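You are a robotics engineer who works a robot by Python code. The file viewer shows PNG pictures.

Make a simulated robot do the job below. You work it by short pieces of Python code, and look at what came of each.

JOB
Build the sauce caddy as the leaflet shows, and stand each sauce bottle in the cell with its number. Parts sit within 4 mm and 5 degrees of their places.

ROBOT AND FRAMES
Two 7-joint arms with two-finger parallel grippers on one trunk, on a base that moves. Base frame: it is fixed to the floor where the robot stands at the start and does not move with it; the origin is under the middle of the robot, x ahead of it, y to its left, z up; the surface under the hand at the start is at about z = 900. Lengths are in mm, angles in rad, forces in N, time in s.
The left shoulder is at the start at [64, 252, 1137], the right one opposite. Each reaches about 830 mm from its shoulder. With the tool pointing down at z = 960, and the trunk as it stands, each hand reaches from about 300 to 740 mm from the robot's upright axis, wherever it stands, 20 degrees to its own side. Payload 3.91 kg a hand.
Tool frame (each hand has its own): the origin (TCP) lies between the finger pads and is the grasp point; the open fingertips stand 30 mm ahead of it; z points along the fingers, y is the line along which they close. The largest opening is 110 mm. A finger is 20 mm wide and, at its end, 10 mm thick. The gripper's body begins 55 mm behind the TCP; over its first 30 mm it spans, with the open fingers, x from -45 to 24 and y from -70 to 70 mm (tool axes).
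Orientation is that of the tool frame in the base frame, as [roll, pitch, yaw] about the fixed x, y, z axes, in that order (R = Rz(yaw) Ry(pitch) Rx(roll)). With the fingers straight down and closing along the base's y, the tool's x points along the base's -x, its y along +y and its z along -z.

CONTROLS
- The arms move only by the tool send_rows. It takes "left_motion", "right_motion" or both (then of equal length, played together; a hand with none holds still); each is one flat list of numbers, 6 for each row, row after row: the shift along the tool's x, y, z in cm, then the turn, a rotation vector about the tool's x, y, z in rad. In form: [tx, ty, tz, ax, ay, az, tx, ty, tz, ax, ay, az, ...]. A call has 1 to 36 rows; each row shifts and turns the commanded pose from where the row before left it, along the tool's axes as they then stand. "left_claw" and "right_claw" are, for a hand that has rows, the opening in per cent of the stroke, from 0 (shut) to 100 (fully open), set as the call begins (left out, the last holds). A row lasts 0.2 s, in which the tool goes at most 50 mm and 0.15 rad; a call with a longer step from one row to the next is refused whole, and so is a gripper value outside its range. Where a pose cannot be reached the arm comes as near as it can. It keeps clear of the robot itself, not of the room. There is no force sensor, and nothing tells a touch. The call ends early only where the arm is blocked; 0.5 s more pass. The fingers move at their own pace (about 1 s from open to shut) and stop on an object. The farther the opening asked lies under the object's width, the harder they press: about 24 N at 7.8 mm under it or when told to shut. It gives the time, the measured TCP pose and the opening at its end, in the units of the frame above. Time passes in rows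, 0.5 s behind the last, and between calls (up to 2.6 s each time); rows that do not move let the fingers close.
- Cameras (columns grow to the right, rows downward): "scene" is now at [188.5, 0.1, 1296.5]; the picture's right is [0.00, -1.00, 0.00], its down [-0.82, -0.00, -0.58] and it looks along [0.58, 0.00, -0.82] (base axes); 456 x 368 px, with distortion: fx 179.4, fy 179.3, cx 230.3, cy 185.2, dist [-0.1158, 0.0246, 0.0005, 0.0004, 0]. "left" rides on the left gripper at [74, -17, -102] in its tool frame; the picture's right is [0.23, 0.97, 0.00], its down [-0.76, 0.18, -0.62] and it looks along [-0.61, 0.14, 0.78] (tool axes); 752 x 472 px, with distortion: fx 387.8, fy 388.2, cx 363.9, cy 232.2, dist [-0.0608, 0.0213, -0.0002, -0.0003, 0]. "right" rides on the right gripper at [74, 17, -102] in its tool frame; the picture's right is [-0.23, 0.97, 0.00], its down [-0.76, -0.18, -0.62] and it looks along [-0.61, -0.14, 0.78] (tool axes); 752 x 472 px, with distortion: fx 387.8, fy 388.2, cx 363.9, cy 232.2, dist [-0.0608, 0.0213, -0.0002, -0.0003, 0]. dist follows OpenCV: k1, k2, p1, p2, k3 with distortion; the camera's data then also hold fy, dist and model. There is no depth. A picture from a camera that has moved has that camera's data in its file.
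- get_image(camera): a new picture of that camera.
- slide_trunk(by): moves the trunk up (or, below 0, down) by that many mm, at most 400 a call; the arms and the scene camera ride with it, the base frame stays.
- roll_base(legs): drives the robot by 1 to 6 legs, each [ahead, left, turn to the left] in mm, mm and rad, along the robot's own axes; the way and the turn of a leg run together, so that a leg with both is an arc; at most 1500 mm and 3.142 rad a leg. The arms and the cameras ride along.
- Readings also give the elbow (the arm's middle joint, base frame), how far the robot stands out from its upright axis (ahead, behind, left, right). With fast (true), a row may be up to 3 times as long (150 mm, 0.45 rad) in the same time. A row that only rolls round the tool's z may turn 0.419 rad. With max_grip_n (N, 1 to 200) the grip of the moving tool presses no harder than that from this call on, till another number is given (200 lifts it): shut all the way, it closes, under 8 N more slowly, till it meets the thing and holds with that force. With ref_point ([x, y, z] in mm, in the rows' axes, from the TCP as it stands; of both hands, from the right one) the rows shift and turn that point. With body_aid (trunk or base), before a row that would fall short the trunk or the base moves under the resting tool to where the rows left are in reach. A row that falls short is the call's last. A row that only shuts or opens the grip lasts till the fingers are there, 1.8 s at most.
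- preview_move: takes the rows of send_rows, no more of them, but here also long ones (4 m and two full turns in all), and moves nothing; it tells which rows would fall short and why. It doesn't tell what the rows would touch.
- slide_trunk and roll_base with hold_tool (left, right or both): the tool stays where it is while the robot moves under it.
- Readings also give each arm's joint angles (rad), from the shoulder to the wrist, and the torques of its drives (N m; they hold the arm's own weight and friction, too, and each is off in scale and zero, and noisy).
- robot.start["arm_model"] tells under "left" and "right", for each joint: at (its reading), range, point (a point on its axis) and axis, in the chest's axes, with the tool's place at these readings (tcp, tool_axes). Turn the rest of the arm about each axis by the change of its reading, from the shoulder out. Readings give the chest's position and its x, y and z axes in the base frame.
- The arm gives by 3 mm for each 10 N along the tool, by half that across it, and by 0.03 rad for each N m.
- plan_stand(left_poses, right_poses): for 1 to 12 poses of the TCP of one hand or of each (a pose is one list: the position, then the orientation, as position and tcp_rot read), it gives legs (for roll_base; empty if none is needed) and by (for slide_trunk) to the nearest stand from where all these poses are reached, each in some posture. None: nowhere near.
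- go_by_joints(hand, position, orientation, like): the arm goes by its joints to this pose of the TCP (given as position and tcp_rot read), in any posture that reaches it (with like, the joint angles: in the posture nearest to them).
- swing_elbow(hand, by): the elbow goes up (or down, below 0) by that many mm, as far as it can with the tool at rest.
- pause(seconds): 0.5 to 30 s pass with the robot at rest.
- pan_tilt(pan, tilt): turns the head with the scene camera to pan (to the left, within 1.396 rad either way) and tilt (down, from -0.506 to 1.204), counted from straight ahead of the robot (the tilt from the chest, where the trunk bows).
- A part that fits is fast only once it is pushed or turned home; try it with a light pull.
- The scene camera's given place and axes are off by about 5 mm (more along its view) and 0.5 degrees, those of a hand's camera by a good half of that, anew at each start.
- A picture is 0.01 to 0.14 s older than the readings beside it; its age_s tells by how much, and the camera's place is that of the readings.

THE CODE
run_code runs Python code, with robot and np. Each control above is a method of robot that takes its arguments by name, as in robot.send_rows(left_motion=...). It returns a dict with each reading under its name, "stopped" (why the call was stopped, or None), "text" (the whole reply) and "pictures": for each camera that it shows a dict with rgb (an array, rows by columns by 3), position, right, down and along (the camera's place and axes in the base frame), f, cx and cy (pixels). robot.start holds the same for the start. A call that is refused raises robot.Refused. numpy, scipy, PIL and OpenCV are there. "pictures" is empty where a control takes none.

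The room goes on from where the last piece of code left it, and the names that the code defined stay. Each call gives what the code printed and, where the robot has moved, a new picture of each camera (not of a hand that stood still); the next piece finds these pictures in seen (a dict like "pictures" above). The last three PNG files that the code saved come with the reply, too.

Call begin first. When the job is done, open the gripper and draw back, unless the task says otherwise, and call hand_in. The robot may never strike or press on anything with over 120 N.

Request:
begin()

```text
The code runs in /workdir/runs/start0.
time_s: 0.0
left_position: [434.1, 380.2, 1177.5]
left_tcp_rot: [3.141, 0.0, -3.14]
left_width: 110.1
left_joint angles: [0.113, 2.192, 0.654, 1.752, 2.182, -1.656, 0.522]
left_joint torques: [10.11, 10.79, 6.67, -4.41, 0.09, 0.0, -0.08]
left_elbow: [155.2, 509.9, 1325.6]
right_position: [363.8, -37.2, 1186.1]
right_tcp_rot: [3.14, 0.001, 3.141]
right_width: 110.0
right_joint angles: [2.304, 0.257, -1.093, 1.819, -1.15, 2.011, -1.421]
right_joint torques: [15.03, 1.6, 7.52, -3.52, 0.04, 0.04, -0.12]
right_elbow: [374.1, -309.7, 1236.5]
trunk travel left (down, up): [-400.0, 114.0]
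robot x, y, heading: [-3.0, 1.0, -0.001]
stands out: [485.0, 291.0, 592.0, 377.0]
chest position: [47.3, -0.3, 1145.0]
chest axes: [[0.8926, 0.0, -0.4508], [0.0, 1.0, 0.0], [0.4508, 0.0, 0.8926]]
head pan, tilt: [0.0, 0.956]
at 0 s; pictures: scene, right, left
```

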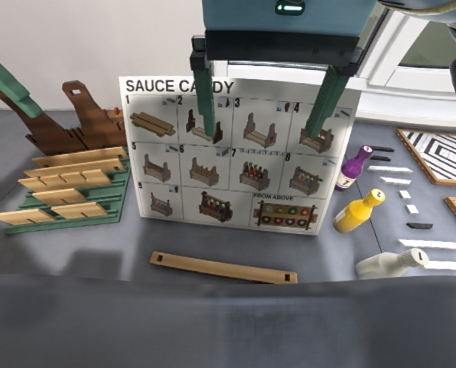

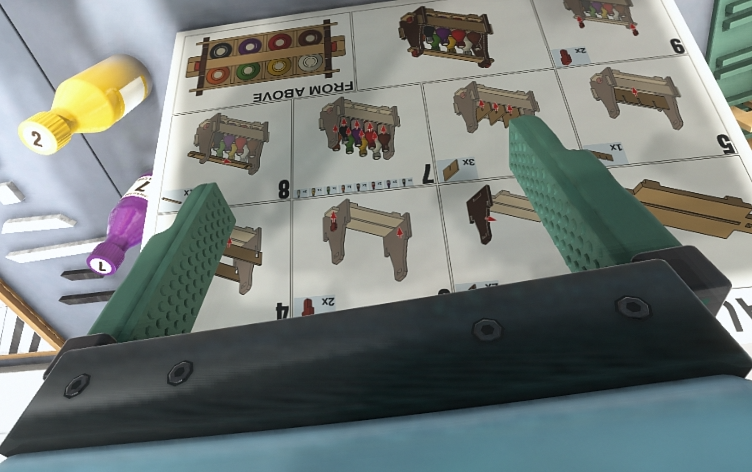

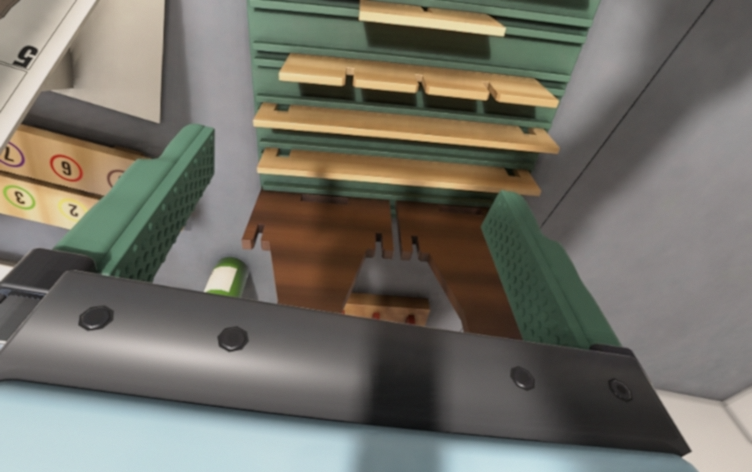

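```python
import numpy as np, cv2, os, json
from PIL import Image
print(robot.start.keys())
for k,v in robot.start.items():
    if k not in ('pictures',): print(k, v)
for k,p in robot.start['pictures'].items():
    print(k, {a:(b if a!='rgb' else b.shape) for a,b in p.items()})
print([m for m in dir(robot) if not m.startswith('_')])
print(os.listdir('.'))
im=robot.start['pictures']['scene']['rgb']
Image.fromarray(im).resize((456*3,368*3),Image.LANCZOS).save('a.png')
im=robot.start['pictures']['right']['rgb']
Image.fromarray(im[::-1,::-1]).resize((752*2,472*2),Image.LANCZOS).save('b.png')
```

```text
dict_keys(['stopped', 'text', 'time_s', 'left_position', 'left_tcp_rot', 'left_width', 'left_joint angles', 'left_joint torques', 'left_elbow', 'right_position', 'right_tcp_rot', 'right_width', 'right_joint angles', 'right_joint torques', 'right_elbow', 'trunk travel left (down, up)', 'robot x, y, heading', 'stands out', 'chest position', 'chest axes', 'head pan, tilt', 'pictures', 'arm_model'])
stopped None
text time_s: 0.0
left_position: [434.1, 380.2, 1177.5]
left_tcp_rot: [3.141, 0.0, -3.14]
left_width: 110.1
left_joint angles: [0.113, 2.192, 0.654, 1.752, 2.182, -1.656, 0.522]
left_joint torques: [10.11, 10.79, 6.67, -4.41, 0.09, 0.0, -0.08]
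left_elbow: [155.2, 509.9, 1325.6]
right_position: [363.8, -37.2, 1186.1]
right_tcp_rot: [3.14, 0.001, 3.141]
right_width: 110.0
right_joint angles: [2.304, 0.257, -1.093, 1.819, -1.15, 2.011, -1.421]
right_joint torques: [15.03, 1.6, 7.52, -3.52, 0.04, 0.04, -0.12]
right_elbow: [374.1, -309.7, 1236.5]
trunk travel left (down, up): [-400.0, 114.0]
robot x, y, heading: [-3.0, 1.0, -0.001]
stands out: [485.0, 291.0, 592.0, 377.0]
chest position: [47.3, -0.3, 1145.0]
chest axes: [[0.8926, 0.0, -0.4508], [0.0, 1.0, 0.0], [0.4508, 0.0, 0.8926]]
head pan, tilt: [0.0, 0.956]
time_s 0.0
left_position [434.1, 380.2, 1177.5]
left_tcp_rot [3.141, 0.0, -3.14]
left_width 110.1
left_joint angles [0.113, 2.192, 0.654, 1.752, 2.182, -1.656, 0.522]
left_joint torques [10.11, 10.79, 6.67, -4.41, 0.09, 0.0, -0.08]
left_elbow [155.2, 509.9, 1325.6]
right_position [363.8, -37.2, 1186.1]
right_tcp_rot [3.14, 0.001, 3.141]
right_width 110.0
right_joint angles [2.304, 0.257, -1.093, 1.819, -1.15, 2.011, -1.421]
right_joint torques [15.03, 1.6, 7.52, -3.52, 0.04, 0.04, -0.12]
right_elbow [374.1, -309.7, 1236.5]
trunk travel left (down, up) [-400.0, 114.0]
robot x, y, heading [-3.0, 1.0, -0.001]
stands out [485.0, 291.0, 592.0, 377.0]
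chest position [47.3, -0.3, 1145.0]
chest axes [[0.8926, 0.0, -0.4508], [0.0, 1.0, 0.0], [0.4508, 0.0, 0.8926]]
head pan, tilt [0.0, 0.956]
arm_model {'left': {'at': [0.11327, 2.19266, 0.65432, 1.75301, 2.18149, -1.65702, 0.52203], 'range': [[-1.15192, 2.96706], [-0.40143, 2.56563], [-2.56563, 2.56563], [0.03491, 2.51327], [-2.86234, 2.86234], [-2.00713, 2.00713], [-3.00197, 3.00197]], 'point': [[20.0, 182.0, 0.0], [20.0, 252.0, 0.0], [13.4, 333.2, 57.8], [20.1, 511.9, 210.1], [94.1, 485.2, 276.2], [247.0, 381.6, 373.7], [271.9, 381.6, 324.6]], 'axis': [[0.0, -1.0, 0.0], [0.9936, 0.0, 0.1131], [0.0659, -0.8128, -0.5788], [0.6776, 0.4622, -0.572], [-0.7322, 0.496, -0.4667], [-0.4442, -0.8673, -0.2247], [-0.4513, 0.0, 0.8924]], 'slides': [False, False, False, False, False, False, False], 'tcp': [332.8, 381.6, 204.1], 'tool_axes': [[-0.8924, -0.001, -0.4513], [-0.0009, 1.0, -0.0004], [0.4513, 0.0, -0.8924]]}, 'right': {'at': [2.30453, 0.25691, -1.09293, 1.81933, -1.15017, 2.00992, -1.4207], 'range': [[-1.15192, 2.96706], [-0.40143, 2.56563], [-2.56563, 2.56563], [0.03491, 2.51327], [-2.86234, 2.86234], [-2.00713, 2.00713], [-3.00197, 3.00197]], 'point': [[20.0, -182.0, 0.0], [20.0, -252.0, 0.0], [91.7, -277.4, 64.7], [254.9, -310.8, 230.3], [244.0, -223.9, 284.1], [178.6, -36.9, 350.5], [203.5, -36.9, 301.5]], 'axis': [[0.0, -1.0, 0.0], [0.6696, 0.0, -0.7427], [0.7184, -0.254, 0.6476], [-0.6813, -0.4448, 0.5813], [-0.3128, 0.8949, 0.3182], [-0.8823, -0.1496, -0.4463], [0.4514, 0.0, -0.8923]], 'slides': [False, False, False, False, False, False, False], 'tcp': [264.4, -36.9, 181.0], 'tool_axes': [[-0.8923, -0.0001, -0.4514], [0.0, 1.0, -0.0001], [0.4514, 0.0, -0.8923]]}}
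scene {'position': array([1.8850e+02, 1.0000e-01, 1.2965e+03]), 'right': array([ 8.e-04, -1.e+00,  0.e+00]), 'down': array([-8.171e-01, -6.000e-04, -5.766e-01]), 'along': array([ 5.766e-01,  5.000e-04, -8.171e-01]), 'f': 179.4, 'cx': 230.3, 'cy': 185.2, 'fy': 179.3, 'dist': array([-0.1158,  0.0246,  0.0005,  0.0004,  0.    ]), 'model': 'radial', 'age_s': 0.042, 'rgb': (368, 456, 3)}
right {'position': array([ 290.2,  -18.4, 1290.9]), 'right': array([0.2271, 0.9739, 0.0018]), 'down': array([ 0.7607, -0.1786,  0.624 ]), 'along': array([ 0.6081, -0.1403, -0.7814]), 'f': 387.8, 'cx': 363.9, 'cy': 232.2, 'fy': 388.2, 'dist': array([-0.0608,  0.0213, -0.0002, -0.0003,  0.    ]), 'model': 'radial', 'age_s': 0.021, 'rgb': (472, 752, 3)}
left {'position': array([ 362.3,  363.3, 1280.8]), 'right': array([-2.274e-01,  9.738e-01,  9.000e-04]), 'down': array([0.7613, 0.1771, 0.6238]), 'along': array([ 0.6073,  0.1425, -0.7817]), 'f': 387.8, 'cx': 363.9, 'cy': 232.2, 'fy': 388.2, 'dist': array([-0.0608,  0.0213, -0.0002, -0.0003,  0.    ]), 'model': 'radial', 'age_s': 0.029, 'rgb': (472, 752, 3)}
['Refused', 'start']
['now.json', '.link', '.new', '.mark', '.shown', 'printed.txt', 'pics']
at 0 s; pictures: a.png, b.png
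```

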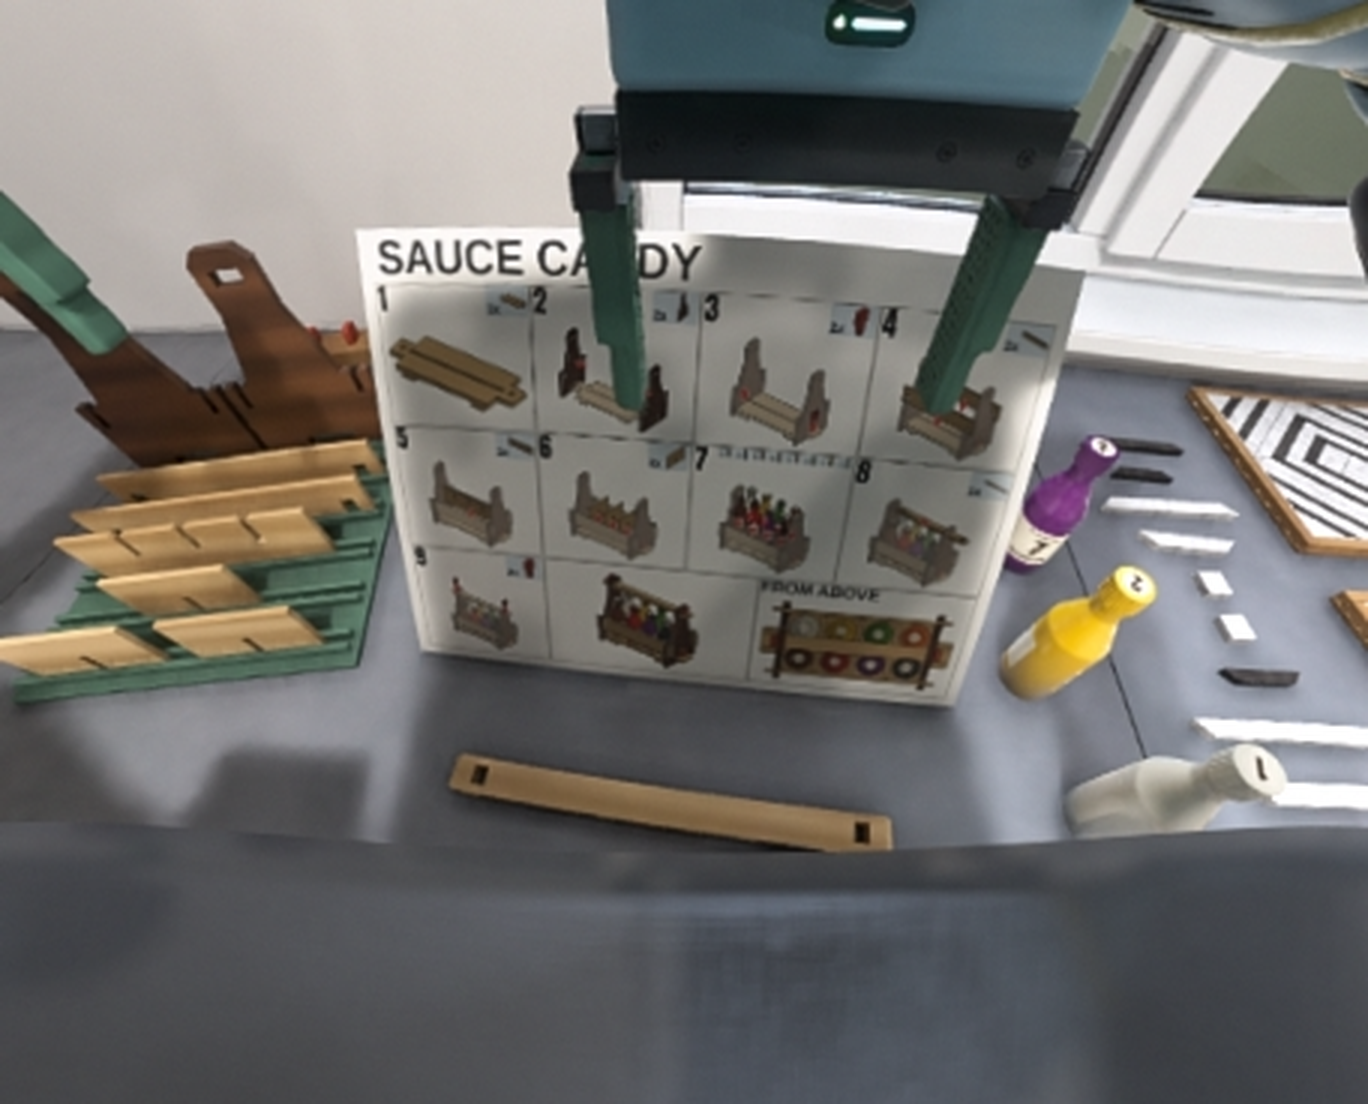

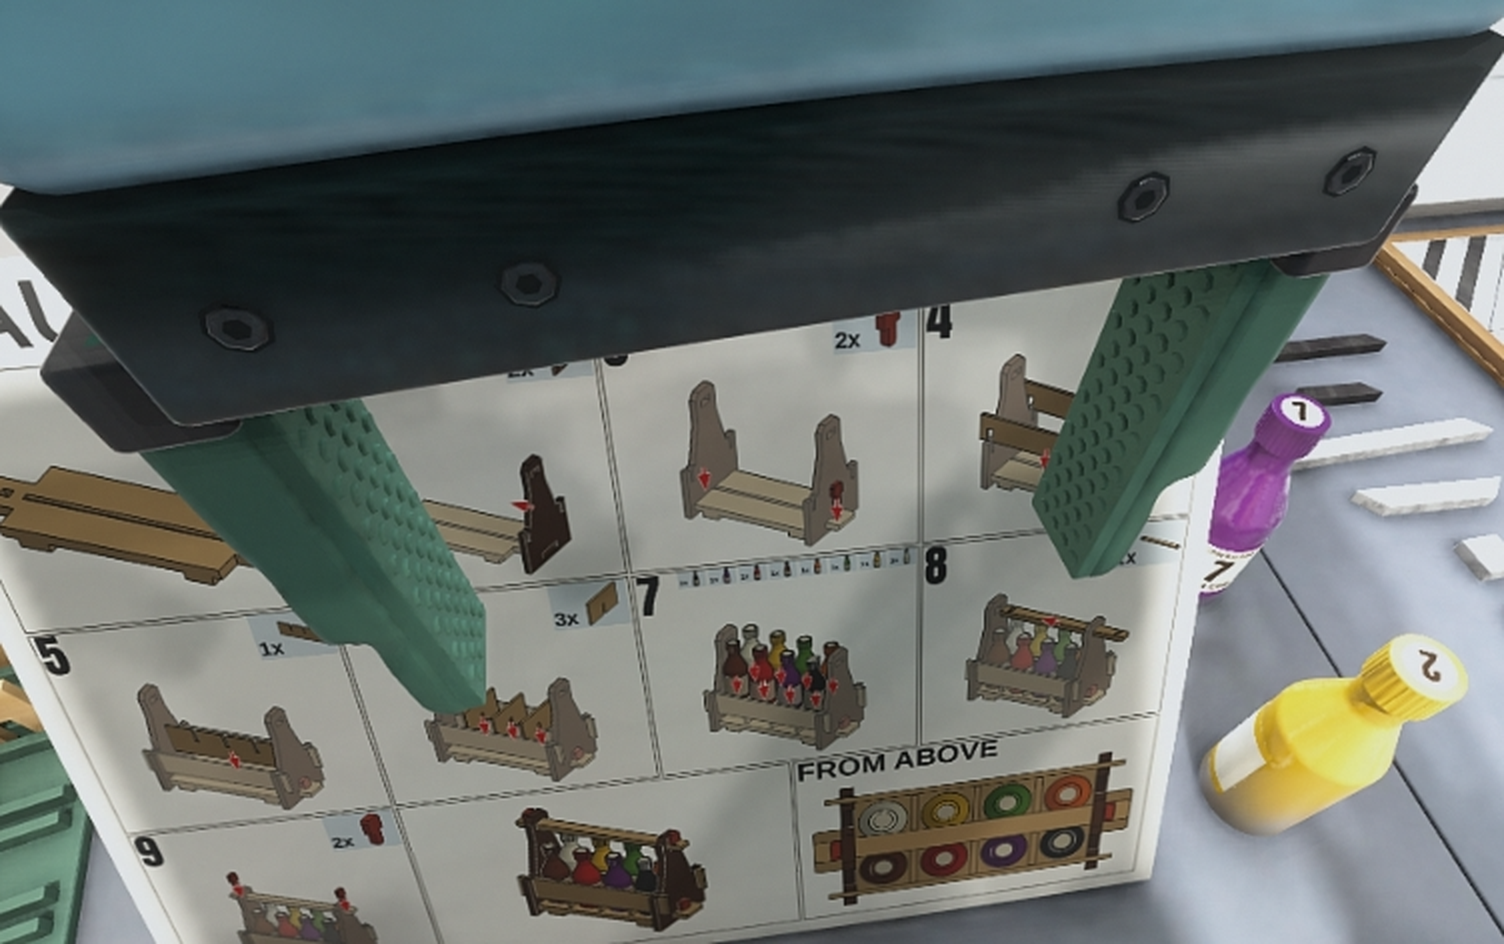

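```python
from scipy.spatial.transform import Rotation as Rot
import pickle
S={'last':robot.start}
PICS={}
def upd(r):
    if 'left_position' in r: S['last']=r
    if r.get('stopped'): print('STOPPED:',r['stopped'])
    return r
def pose(h):
    r=S['last']
    return np.array(r[h+'_position'],float), Rot.from_euler('xyz',r[h+'_tcp_rot']).as_matrix()
def Kd(p):
    return np.array([[p['f'],0,p['cx']],[0,p.get('fy',p['f']),p['cy']],[0,0,1.]]), np.array(p['dist'],float)
def camR(p): return np.stack([p['right'],p['down'],p['along']],1)
def ray(p,uv):
    K,d=Kd(p)
    n=cv2.undistortPointsIter(np.array(uv,float).reshape(-1,1,2),K,d,None,None,(3,100,1e-9)).reshape(-1,2)
    v=np.c_[n,np.ones(len(n))]@camR(p).T
    return v/np.linalg.norm(v,axis=1,keepdims=True)
def onz(p,uv,z):
    v=ray(p,uv); o=np.array(p['position'])
    return o+v*((z-o[2])/v[:,2])[:,None]
def onplane(p,uv,p0,n):
    v=ray(p,uv); o=np.array(p['position']); n=np.array(n,float)
    return o+v*(((np.array(p0)-o)@n)/(v@n))[:,None]
def proj(p,X):
    K,d=Kd(p)
    Xc=(np.array(X,float).reshape(-1,3)-p['position'])@camR(p)
    uv,_=cv2.projectPoints(Xc,np.zeros(3),np.zeros(3),K,d)
    return uv.reshape(-1,2)
def tri(obs):
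    A=np.zeros((3,3));b=np.zeros(3)
    for p,uv in obs:
        v=ray(p,uv)[0];M=np.eye(3)-np.outer(v,v);A+=M;b+=M@p['position']
    X=np.linalg.solve(A,b)
    return X,[np.round(proj(p,X)[0]-uv,1).tolist() for p,uv in obs]
def snap(cam,name=None):
    r=robot.get_image(camera=cam); upd(r)
    p=r['pictures'][cam]
    if name: PICS[name]=p
    return p
def save(p,fn,s=2,box=None,rot=False):
    im=p['rgb'] if isinstance(p,dict) else p
    if box: im=im[box[1]:box[3],box[0]:box[2]]
    if rot: im=im[::-1,::-1]
    Image.fromarray(np.ascontiguousarray(im)).resize((int(im.shape[1]*s),int(im.shape[0]*s)),Image.LANCZOS).save(fn)
for k,p in robot.start['pictures'].items(): PICS['start_'+k]=p
r=upd(robot.pan_tilt(pan=0.8,tilt=0.75)); print(r['text'])
p=snap('scene','sL'); save(p,'a.png',3)
r=upd(robot.pan_tilt(pan=-0.8,tilt=0.75))
p=snap('scene','sR'); save(p,'b.png',3)
r=upd(robot.pan_tilt(pan=0,tilt=0.5))
p=snap('scene','sC'); save(p,'c.png',3)
```

```text
time_s: 1.7
left_position: [434.1, 380.1, 1177.5]
left_tcp_rot: [3.141, 0.0, -3.14]
left_width: 110.1
left_joint angles: [0.113, 2.192, 0.654, 1.752, 2.182, -1.656, 0.522]
left_joint torques: [10.16, 10.75, 6.8, -4.39, 0.02, 0.01, -0.07]
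left_elbow: [158.3, 509.2, 1324.6]
right_position: [363.8, -37.2, 1186.1]
right_tcp_rot: [3.14, 0.001, 3.141]
right_width: 110.0
right_joint angles: [2.304, 0.257, -1.093, 1.819, -1.15, 2.011, -1.421]
right_joint torques: [15.71, 2.12, 7.0, -3.75, 0.1, 0.02, -0.02]
right_elbow: [374.1, -309.7, 1236.5]
trunk travel left (down, up): [-400.0, 114.0]
robot x, y, heading: [-3.0, 1.0, -0.001]
stands out: [485.0, 291.0, 592.0, 377.0]
chest position: [47.3, -0.3, 1145.0]
chest axes: [[0.8926, 0.0, -0.4508], [0.0, 1.0, 0.0], [0.4508, 0.0, 0.8926]]
head pan, tilt: [0.799, 0.75]
at 5 s; pictures: scene, a.png, b.png, c.png
```

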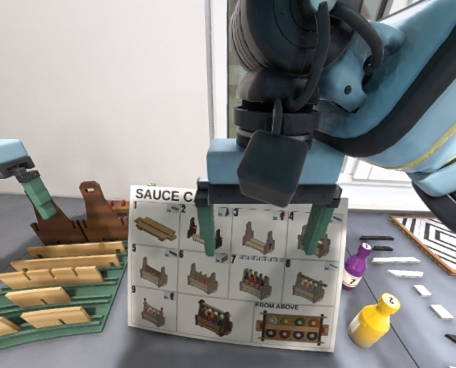

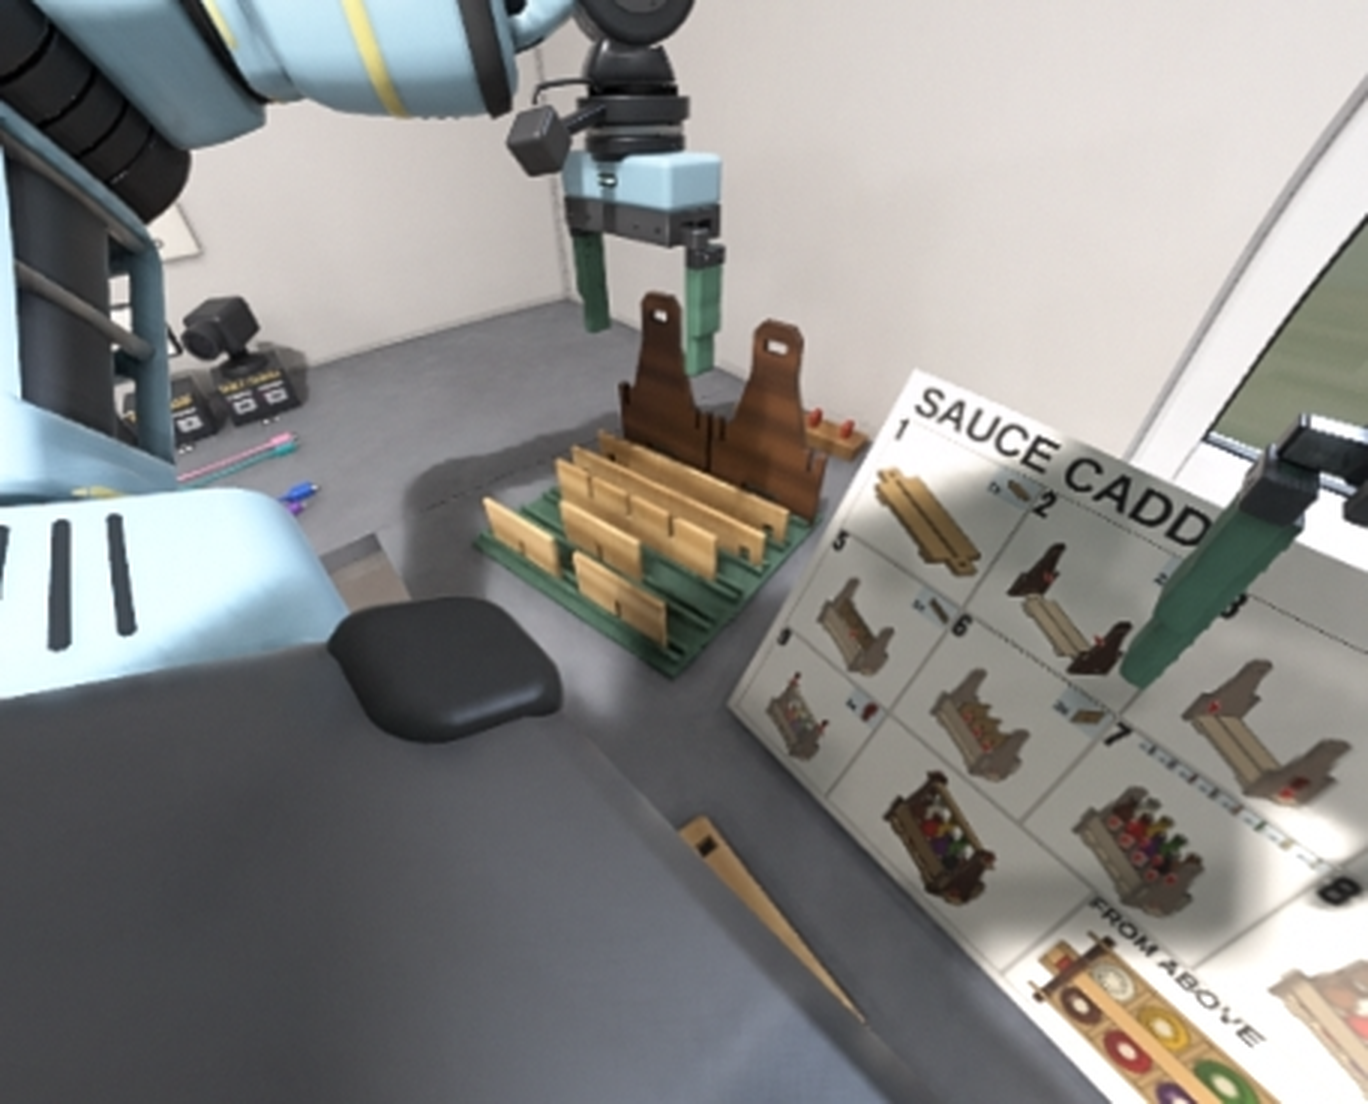

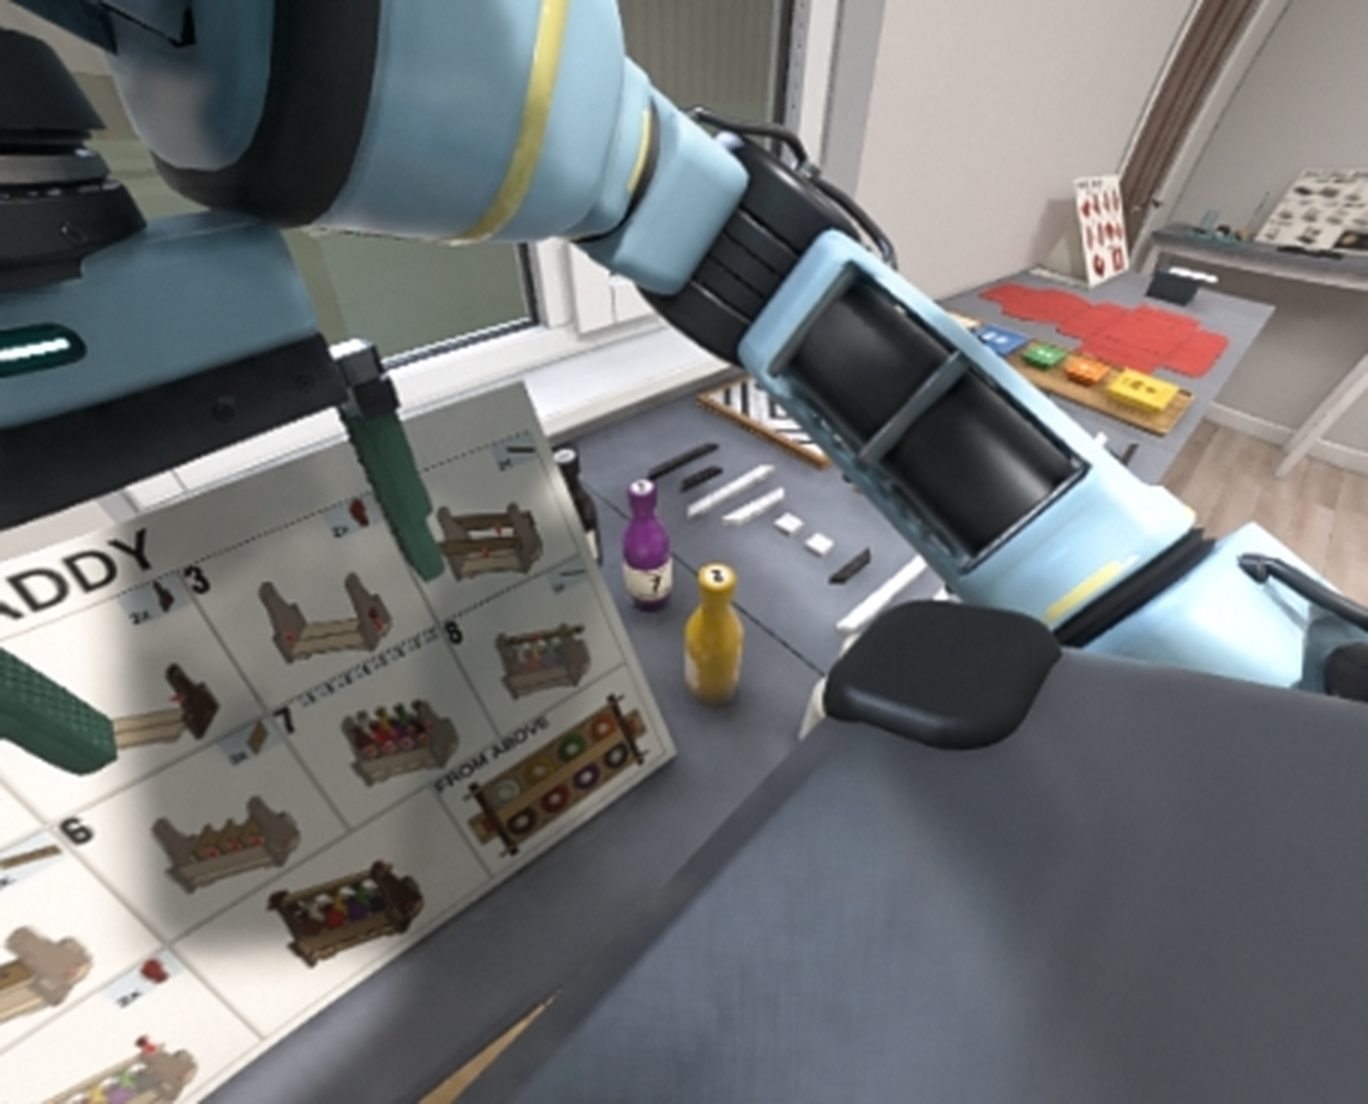

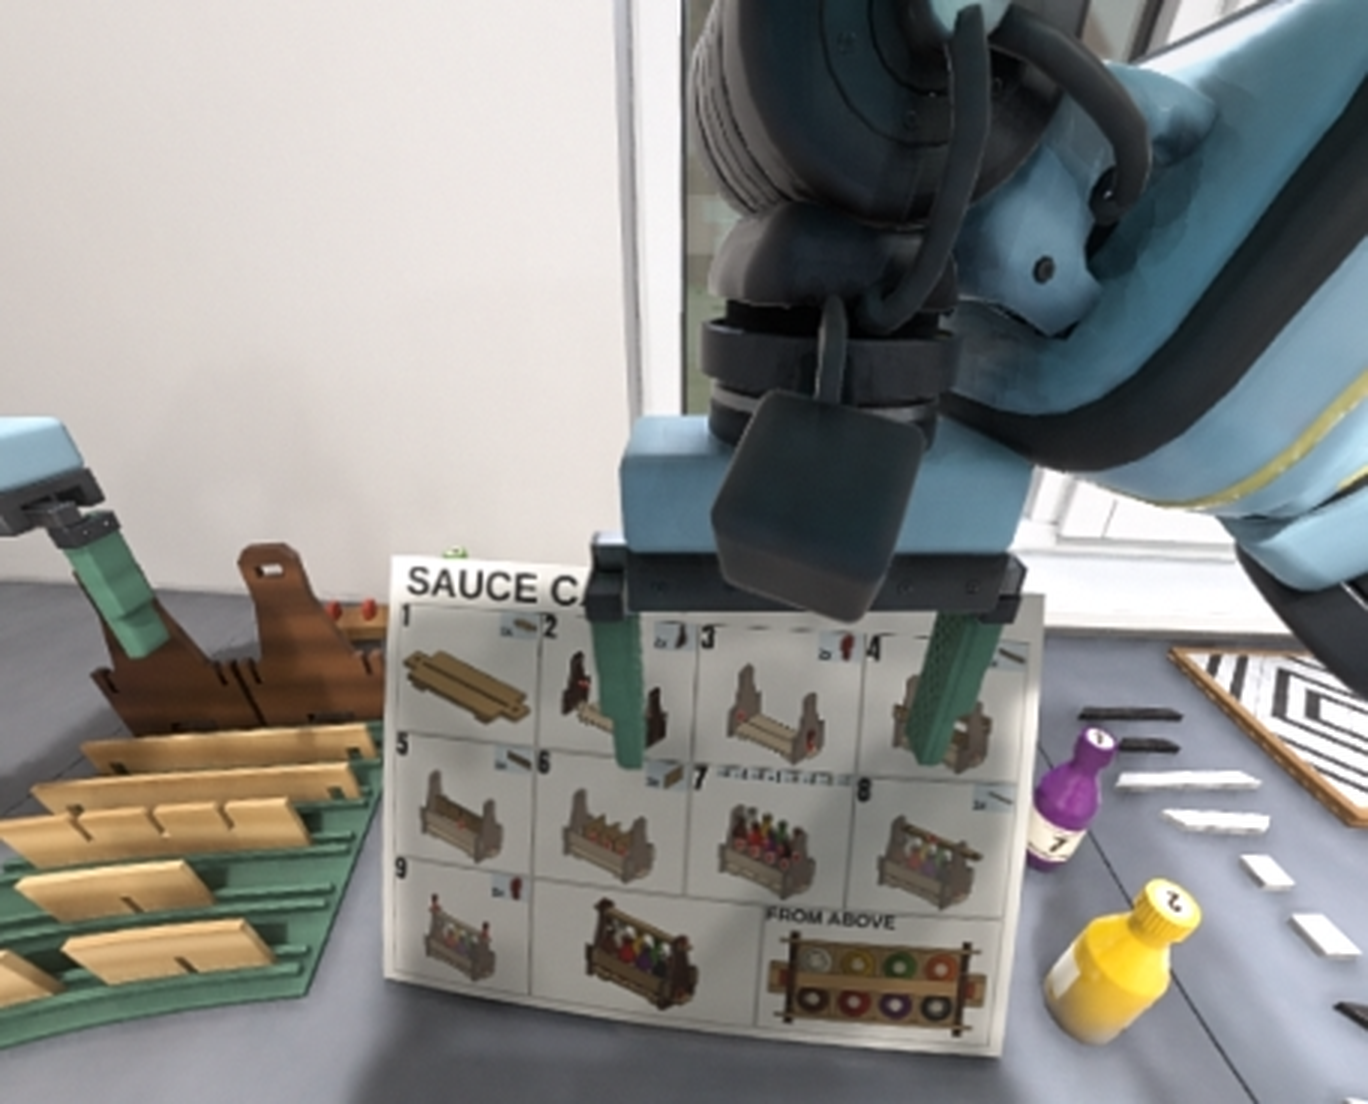

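```python
p=PICS['start_scene']
def q3(*pts): return (np.array(pts,float)+0.5)/3-0.5
print('leaflet bottom',onz(p,q3((422,652),(952,707)),900))
print('rack',onz(p,q3((15,700),(360,667)),900))
print('handle',onz(p,q3((462,755),(450,790),(890,818),(890,850)),910))
print('bottles',onz(p,q3((1030,670),(1020,555),(1095,810)),900))
print('leaflet TL',tri([(p,q3((357,229))[0]),(PICS['sL'],q3((917,369))[0]),(PICS['sC'],q3((393,555))[0])]))
print('leaflet TR',tri([(PICS['sR'],q3((525,381))[0]),(PICS['sC'],q3((1045,595))[0])]))
print('wall',onz(p,q3((20,330),(340,330),(1100,365)),900))
print('table edge', onz(PICS['sL'],q3((378,533),(320,555),(410,595)),900))
print('wall corner', onz(PICS['sL'],q3((570,298),(310,368)),900))
for k in ['sL','sC','sR']: print(PICS[k]['position'])
```

```text
leaflet bottom [[ 371.73762211  223.16319489  900.        ]
 [ 325.61086641 -201.55184557  900.        ]]
rack [[317.75123094 581.52402751 900.        ]
 [356.94199731 273.46873226 900.        ]]
handle [[ 286.62769111  165.42202826  910.        ]
 [ 261.99448063  168.83292667  910.        ]
 [ 245.13859166 -133.62143086  910.        ]
 [ 225.04950169 -130.11134619  910.        ]]
bottles [[ 354.70349268 -277.06472336  900.        ]
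 [ 470.51944739 -309.20659387  900.        ]
 [ 244.28210852 -291.25879523  900.        ]]
leaflet TL (array([ 509.18570421,  196.1198156 , 1172.49504246]), [[-0.4, 0.2], [0.1, -0.3], [0.4, 0.2]])
leaflet TR (array([ 467.81233274, -213.32781754, 1168.64962684]), [[-0.1, 0.5], [0.3, -0.4]])
wall [[ 912.31996157 1075.64953569  900.        ]
 [ 863.85527303  502.55053407  900.        ]
 [ 785.00181699 -548.58680209  900.        ]]
table edge [[235.16308648 679.58010598 900.        ]
 [166.01845896 691.30716451 900.        ]
 [222.54788613 547.40366164 900.        ]]
wall corner [[ 925.60045264 1270.48396433  900.        ]
 [ 318.24092612 1328.20578136  900.        ]]
[ 173.7   61.3 1313. ]
[ 208.2   -0.  1335.7]
[ 173.8  -61.2 1313. ]
at 5 s; pictures: none, as the robot has not moved
```

```python
def Rdown(yaw=0.0):
    # fingers down; yaw=0: tool x = -X, y=+Y
    return Rot.from_euler('z',yaw).as_matrix()@np.diag([-1.,1,-1])
def Rz(a): return Rot.from_euler('z',a).as_matrix()
def Ry(a): return Rot.from_euler('y',a).as_matrix()
def Rx(a): return Rot.from_euler('x',a).as_matrix()
def mkrows(p0,R0,wps,step=25.,astep=0.10,n=None):
    rows=[];p=p0.copy();R=R0.copy()
    for (p1,R1) in wps:
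        p1=np.array(p1,float)
        if R1 is None: R1=R.copy()
        rv=Rot.from_matrix(R.T@R1).as_rotvec()
        k=n or max(1,int(np.ceil(max(np.linalg.norm(p1-p)/step,np.linalg.norm(rv)/astep))))
        dp=(p1-p)/k;dr=rv/k
        for i in range(k):
            rows.append(np.r_[R.T@dp/10,dr]); p=p+dp;R=R@Rot.from_rotvec(dr).as_matrix()
    return rows
def flat(rows): return [float(x) for r in rows for x in r]
def show(h):
    r=S['last'];print(h,r[h+'_position'],r[h+'_tcp_rot'],'w',r[h+'_width'],'elbow',r[h+'_elbow'],'q',r[h+'_joint angles'],'t',r['time_s'])
def send(h,rows,claw=None,**kw):
    r=None
    for i in range(0,len(rows),36):
        a={h+'_motion':flat(rows[i:i+36])}
        if claw is not None and i==0: a[h+'_claw']=claw
        r=upd(robot.send_rows(**a,**kw))
        if r.get('stopped'): break
    return r
def path(h,wps,claw=None,step=25.,astep=0.10,quiet=False,**kw):
    p0,R0=pose(h)
    rows=mkrows(p0,R0,wps,step,astep)
    r=send(h,rows,claw,**kw)
    p,R=pose(h)
    Rt=[w[1] for w in wps if w[1] is not None]; Rt=Rt[-1] if Rt else R0
    e=p-np.array(wps[-1][0]);ea=Rot.from_matrix(R@Rt.T).as_rotvec()
    if not quiet or np.linalg.norm(e)>3: print(h,'at',p,'err',e.round(1),'aerr(deg)',np.degrees(ea).round(1),'w',S['last'][h+'_width'],'elb',S['last'][h+'_elbow'])
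    return r
def move(h,p,R=None,**kw): return path(h,[(p,R)],**kw)
def prev(h,wps):
    p0,R0=pose(h)
    rows=mkrows(p0,R0,wps,48,0.145)
    r=robot.preview_move(**{h+'_motion':flat(rows)})
    print(r['text']); return r
def grip(h,claw,n=1,**kw):
    r=upd(robot.send_rows(**{h+'_motion':[0.]*(6*n),h+'_claw':claw},**kw)); print(h,'w',r[h+'_width']); return r
# camera mounts from the start data
MOUNT={}
for h in ('left','right'):
    p=robot.start['pictures'][h];t=np.array(robot.start[h+'_position']);R=Rot.from_euler('xyz',robot.start[h+'_tcp_rot']).as_matrix()
    MOUNT[h]=(R.T@(p['position']-t),R.T@camR(p));print(h,MOUNT[h])
r=upd(robot.slide_trunk(by=110));print(r['text'])
```

```text
left (array([  71.82682477,  -16.72440203, -103.30992992]), array([[ 2.25848786e-01, -7.61581093e-01, -6.07526183e-01],
       [ 9.74161297e-01,  1.76256955e-01,  1.41069299e-01],
       [-3.22659901e-04, -6.23695650e-01,  7.81783743e-01]]))
right (array([  73.50629217,   18.92338079, -104.84355331]), array([[-2.26524462e-01, -7.61429334e-01, -6.07401339e-01],
       [ 9.74035691e-01, -1.77156308e-01, -1.41184872e-01],
       [-2.21756066e-05, -6.23521822e-01,  7.81783925e-01]]))
time_s: 7.2
left_position: [437.7, 382.3, 1285.2]
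left_tcp_rot: [3.141, -0.002, 3.141]
left_width: 110.1
left_joint angles: [-0.325, 2.361, 0.571, 1.553, 2.258, -1.541, 0.382]
left_joint torques: [12.39, 8.69, 6.33, -4.7, 0.0, -0.09, -0.04]
left_elbow: [143.8, 474.2, 1468.2]
right_position: [366.6, -35.8, 1295.2]
right_tcp_rot: [3.14, -0.005, 3.141]
right_width: 110.0
right_joint angles: [1.958, 0.255, -1.157, 1.66, -1.262, 2.009, -1.618]
right_joint torques: [16.8, 1.09, 7.72, -2.19, 0.19, 0.09, 0.01]
right_elbow: [322.7, -310.4, 1349.1]
trunk travel left (down, up): [-510.0, 4.0]
robot x, y, heading: [-2.9, 1.0, -0.001]
stands out: [486.0, 280.0, 554.0, 379.0]
chest position: [-11.6, 0.0, 1258.2]
chest axes: [[0.9896, -0.0001, -0.1437], [0.0001, 1.0, -0.0001], [0.1437, 0.0001, 0.9896]]
head pan, tilt: [0.0, 0.499]
at 7 s; pictures: scene, right, left
```

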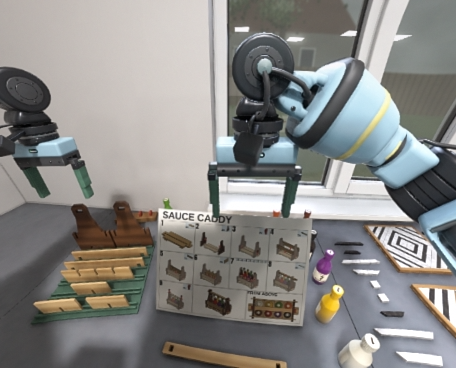

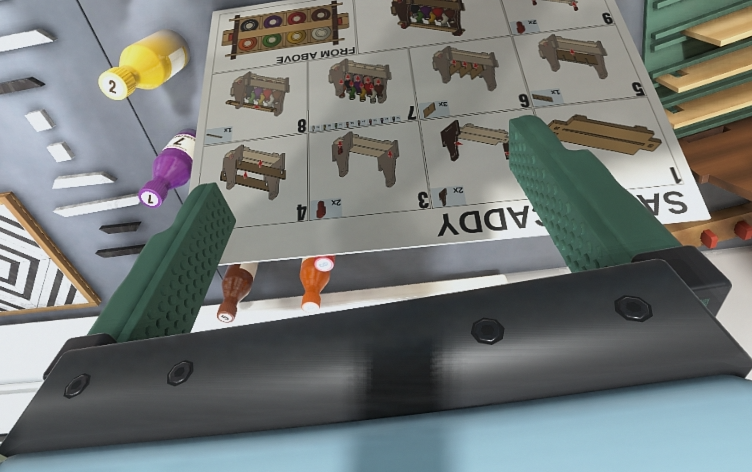

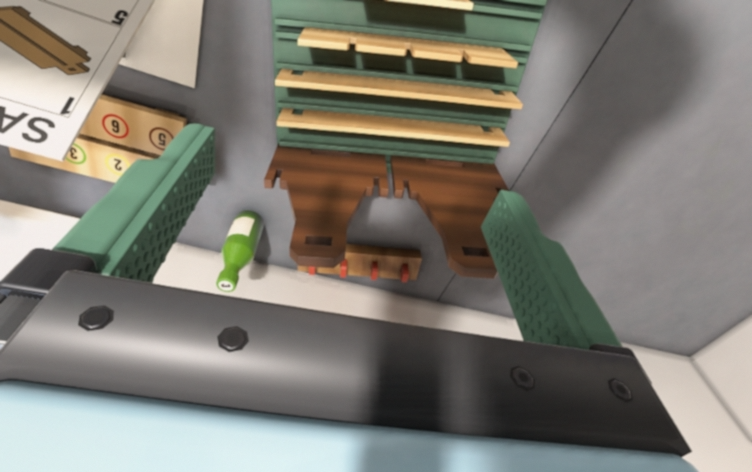

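```python
LBL=np.array([371.7,223.2,900]);LBR=np.array([325.6,-201.6,900]);LTL=np.array([509.2,196.1,1172.5]);LTR=np.array([467.8,-213.3,1168.6])
lu=(LBR-LBL)+(LTR-LTL);lu/=np.linalg.norm(lu);lv=(LTL+LTR-LBL-LBR);lv-=lu*(lu@lv);lv/=np.linalg.norm(lv);ln=np.cross(lu,lv)
LC=(LBL+LBR+LTL+LTR)/4
print(lu,lv,ln,LC)
def campose(h,R,target,dist,uv=(376,120)):
    t,Rc=MOUNT[h]
    d=np.array([(uv[0]-363.9)/387.8,(uv[1]-232.2)/388.2,1]);d/=np.linalg.norm(d)
    c=np.array(target)-dist*(R@Rc@d)
    return c-R@t
Rv=Rz(-0.1+0.15)@Ry(-0.5)@Rdown()
print(Rv[:,2])
for a,b in [(-150,80),(-50,80),(50,80),(150,80)]:
    t=campose('right',Rv,LC+a*lu+b*lv,190); print(t,(t+30*Rv[:,2]-LC)@ln)
r=upd(robot.roll_base(legs=[[-150,0,0]]));print(r['text'])
```

```text
[-0.10431749 -0.99453318 -0.00464958] [ 0.45946955 -0.05233939  0.88665005] [-0.88204625  0.09035677  0.46241763] [ 418.575    1.1   1035.275]
[ 0.47882638  0.02396129 -0.87758256]
[ 438.90233472  136.42625526 1169.66629021] 31.66314793824321
[ 428.47058537   36.97293747 1169.20133223] 31.663147938243167
[ 418.03883602  -62.48038032 1168.73637426] 31.663147938243224
[ 407.60708667 -161.93369811 1168.27141629] 31.66314793824328
time_s: 9.1
left_position: [289.8, 380.9, 1285.9]
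left_tcp_rot: [3.141, 0.002, 3.14]
left_width: 110.1
left_joint angles: [-0.323, 2.36, 0.571, 1.555, 2.258, -1.541, 0.382]
left_joint torques: [13.11, 9.41, 6.37, -5.04, 0.06, -0.08, -0.05]
left_elbow: [-5.5, 473.5, 1465.4]
right_position: [217.5, -36.6, 1297.5]
right_tcp_rot: [-3.141, -0.001, -3.141]
right_width: 110.0
right_joint angles: [1.96, 0.255, -1.157, 1.66, -1.262, 2.009, -1.618]
right_joint torques: [17.55, 1.71, 7.86, -3.15, 0.16, 0.07, 0.01]
right_elbow: [178.5, -311.0, 1346.4]
trunk travel left (down, up): [-510.0, 5.0]
robot x, y, heading: [-145.2, 2.0, -0.001]
stands out: [484.0, 280.0, 554.0, 379.0]
chest position: [-159.7, 0.2, 1260.3]
chest axes: [[0.9898, -0.0019, -0.1422], [0.0019, 1.0, 0.0], [0.1422, -0.0003, 0.9898]]
head pan, tilt: [0.0, 0.499]
at 9 s; pictures: scene, right, left
```

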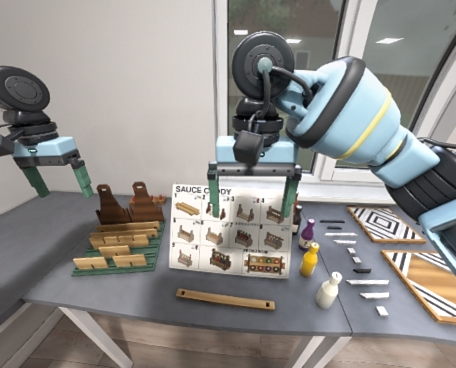

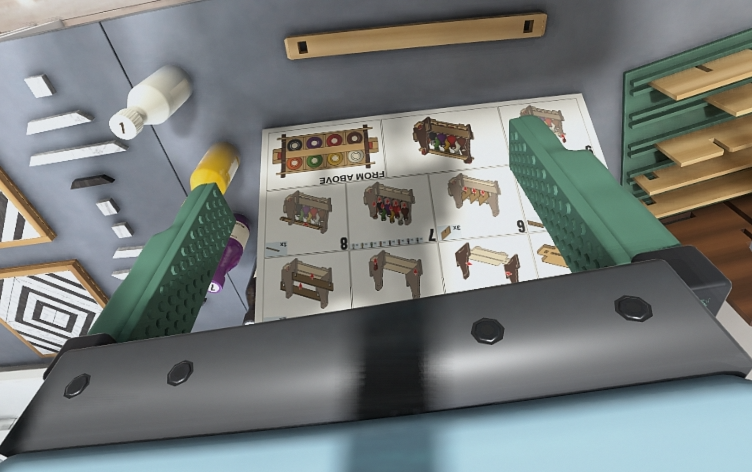

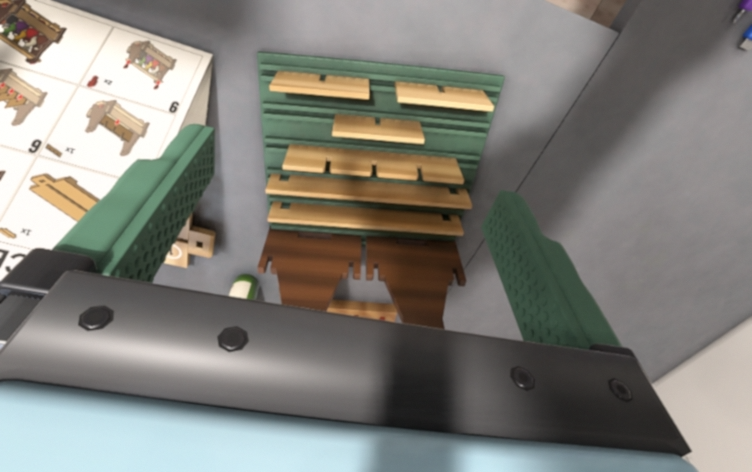

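```python
for k in seen: PICS['b1_'+k]=seen[k]
Rv=Rz(0.05)@Ry(-0.6)@Rdown()
t=campose('right',Rv,LC-105*lu+80*lv,215);print(t,(t+30*Rv[:,2]-LC)@ln)
prev('right',[([300,0,1270],Rv),(t,Rv)])
```

```text
[ 407.21294786   91.75371296 1179.61104657] 58.66101895546962
every row is in reach
at 9 s; pictures: scene
```

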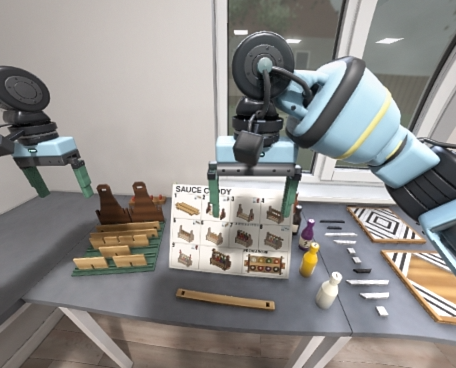

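```python
path('right',[([300,0,1270],Rv),(t,Rv)])
p=snap('right','lf1');save(p,'a.png',2.5,(100,0,650,300),True)
t2=campose('right',Rv,LC+105*lu+80*lv,215)
move('right',t2,Rv)
p=snap('right','lf2');save(p,'b.png',2.5,(100,0,650,300),True)
```

```text
right at [ 407.4   91.3 1179.1] err [ 0.2 -0.5 -0.5] aerr(deg) [-0.1  0.1 -0.1] w 110.0 elb [178.6, -199.6, 1323.9]
right at [ 384.1 -117.5 1178.3] err [-1.2 -0.4 -0.3] aerr(deg) [ 0.1 -0.3  0.1] w 110.0 elb [149.3, -402.9, 1322.2]
at 15 s; pictures: scene, right, a.png, b.png
```

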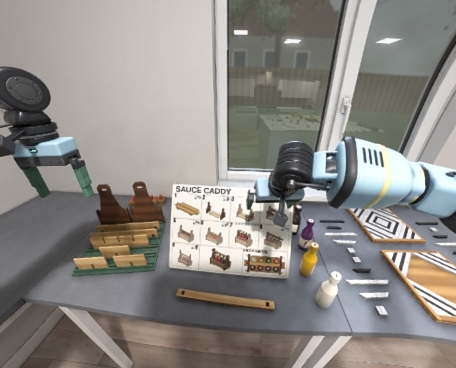

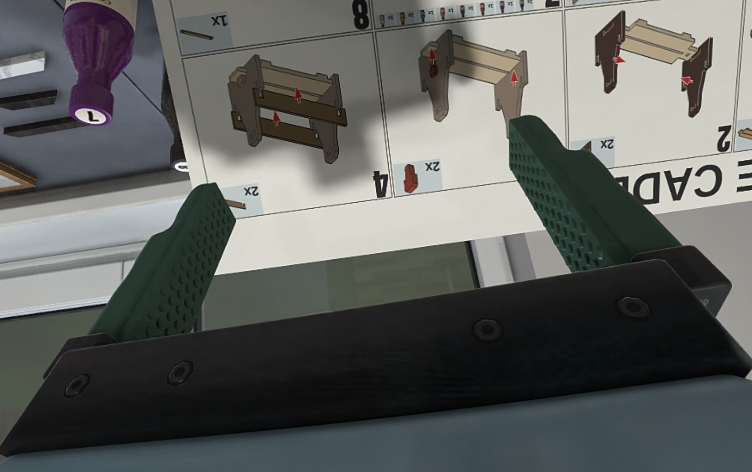

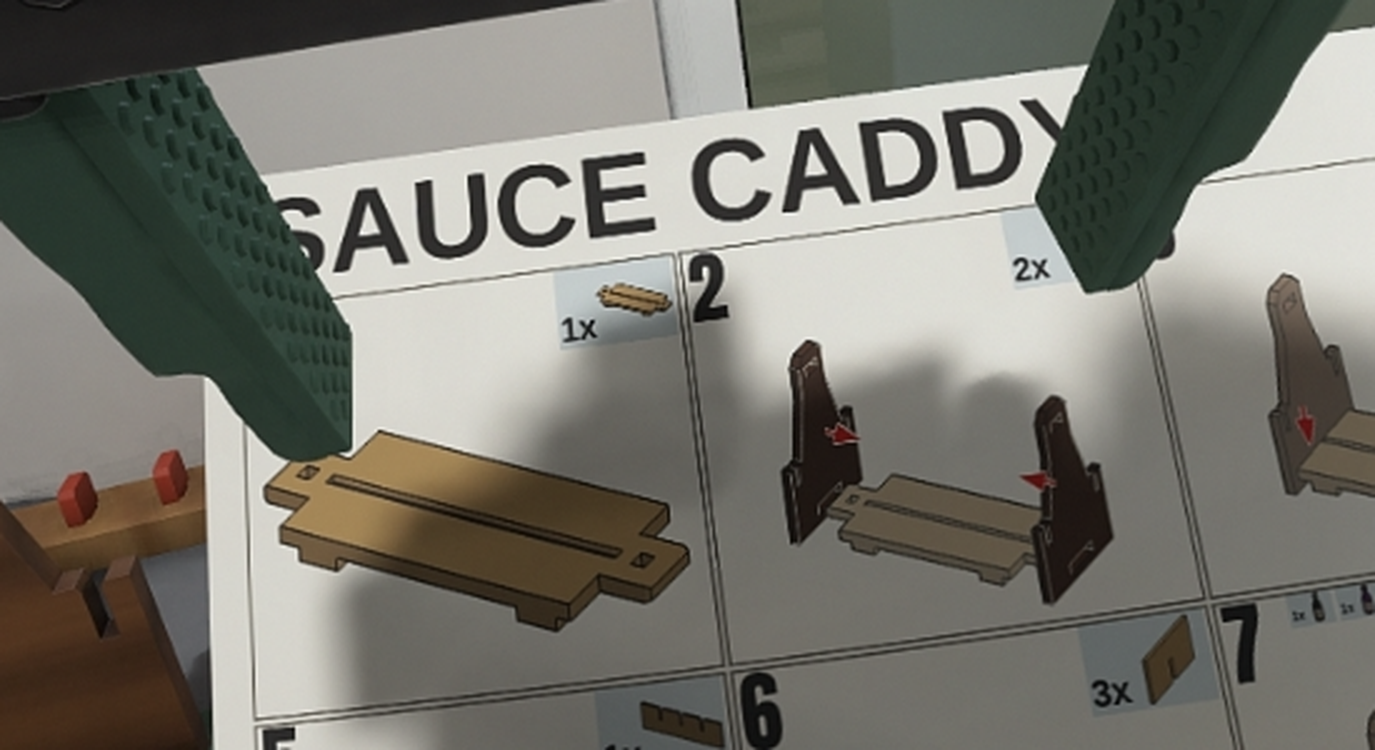

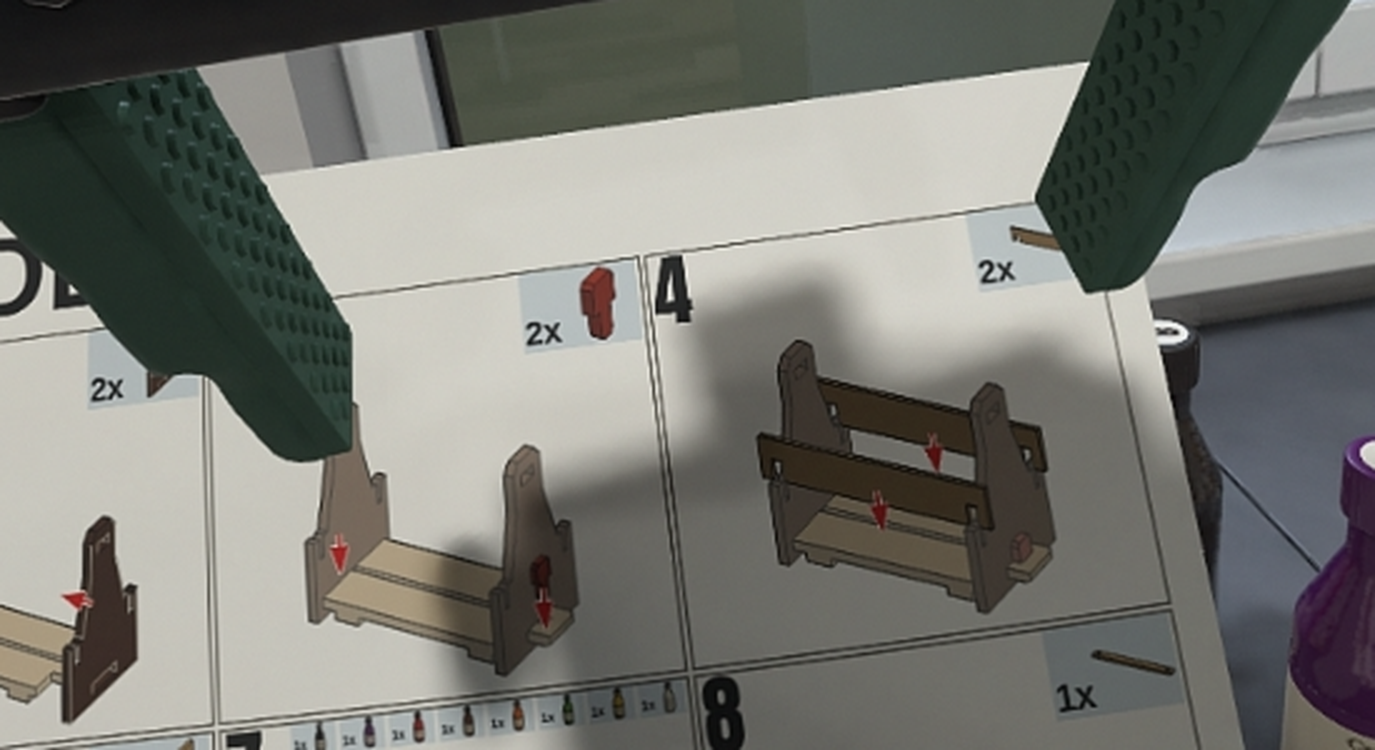

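```python
for nm,a,b,fn in [('lf3',105,-5,'a.png'),('lf4',-105,-5,'b.png')]:
    move('right',campose('right',Rv,LC+a*lu+b*lv,205),Rv)
    p=snap('right',nm);save(p,fn,3,(150,0,600,260),True)
```

```text
right at [ 354.6 -112.5 1098.7] err [-0.   0.3  0.9] aerr(deg) [ 0.  -0.3 -0.1] w 110.0 elb [154.7, -409.0, 1288.7]
right at [ 377.    98.  1098.9] err [0.5 2.  0.1] aerr(deg) [-0.2  0.3  0. ] w 110.0 elb [191.7, -204.2, 1283.9]
at 18 s; pictures: scene, right, a.png, b.png
```

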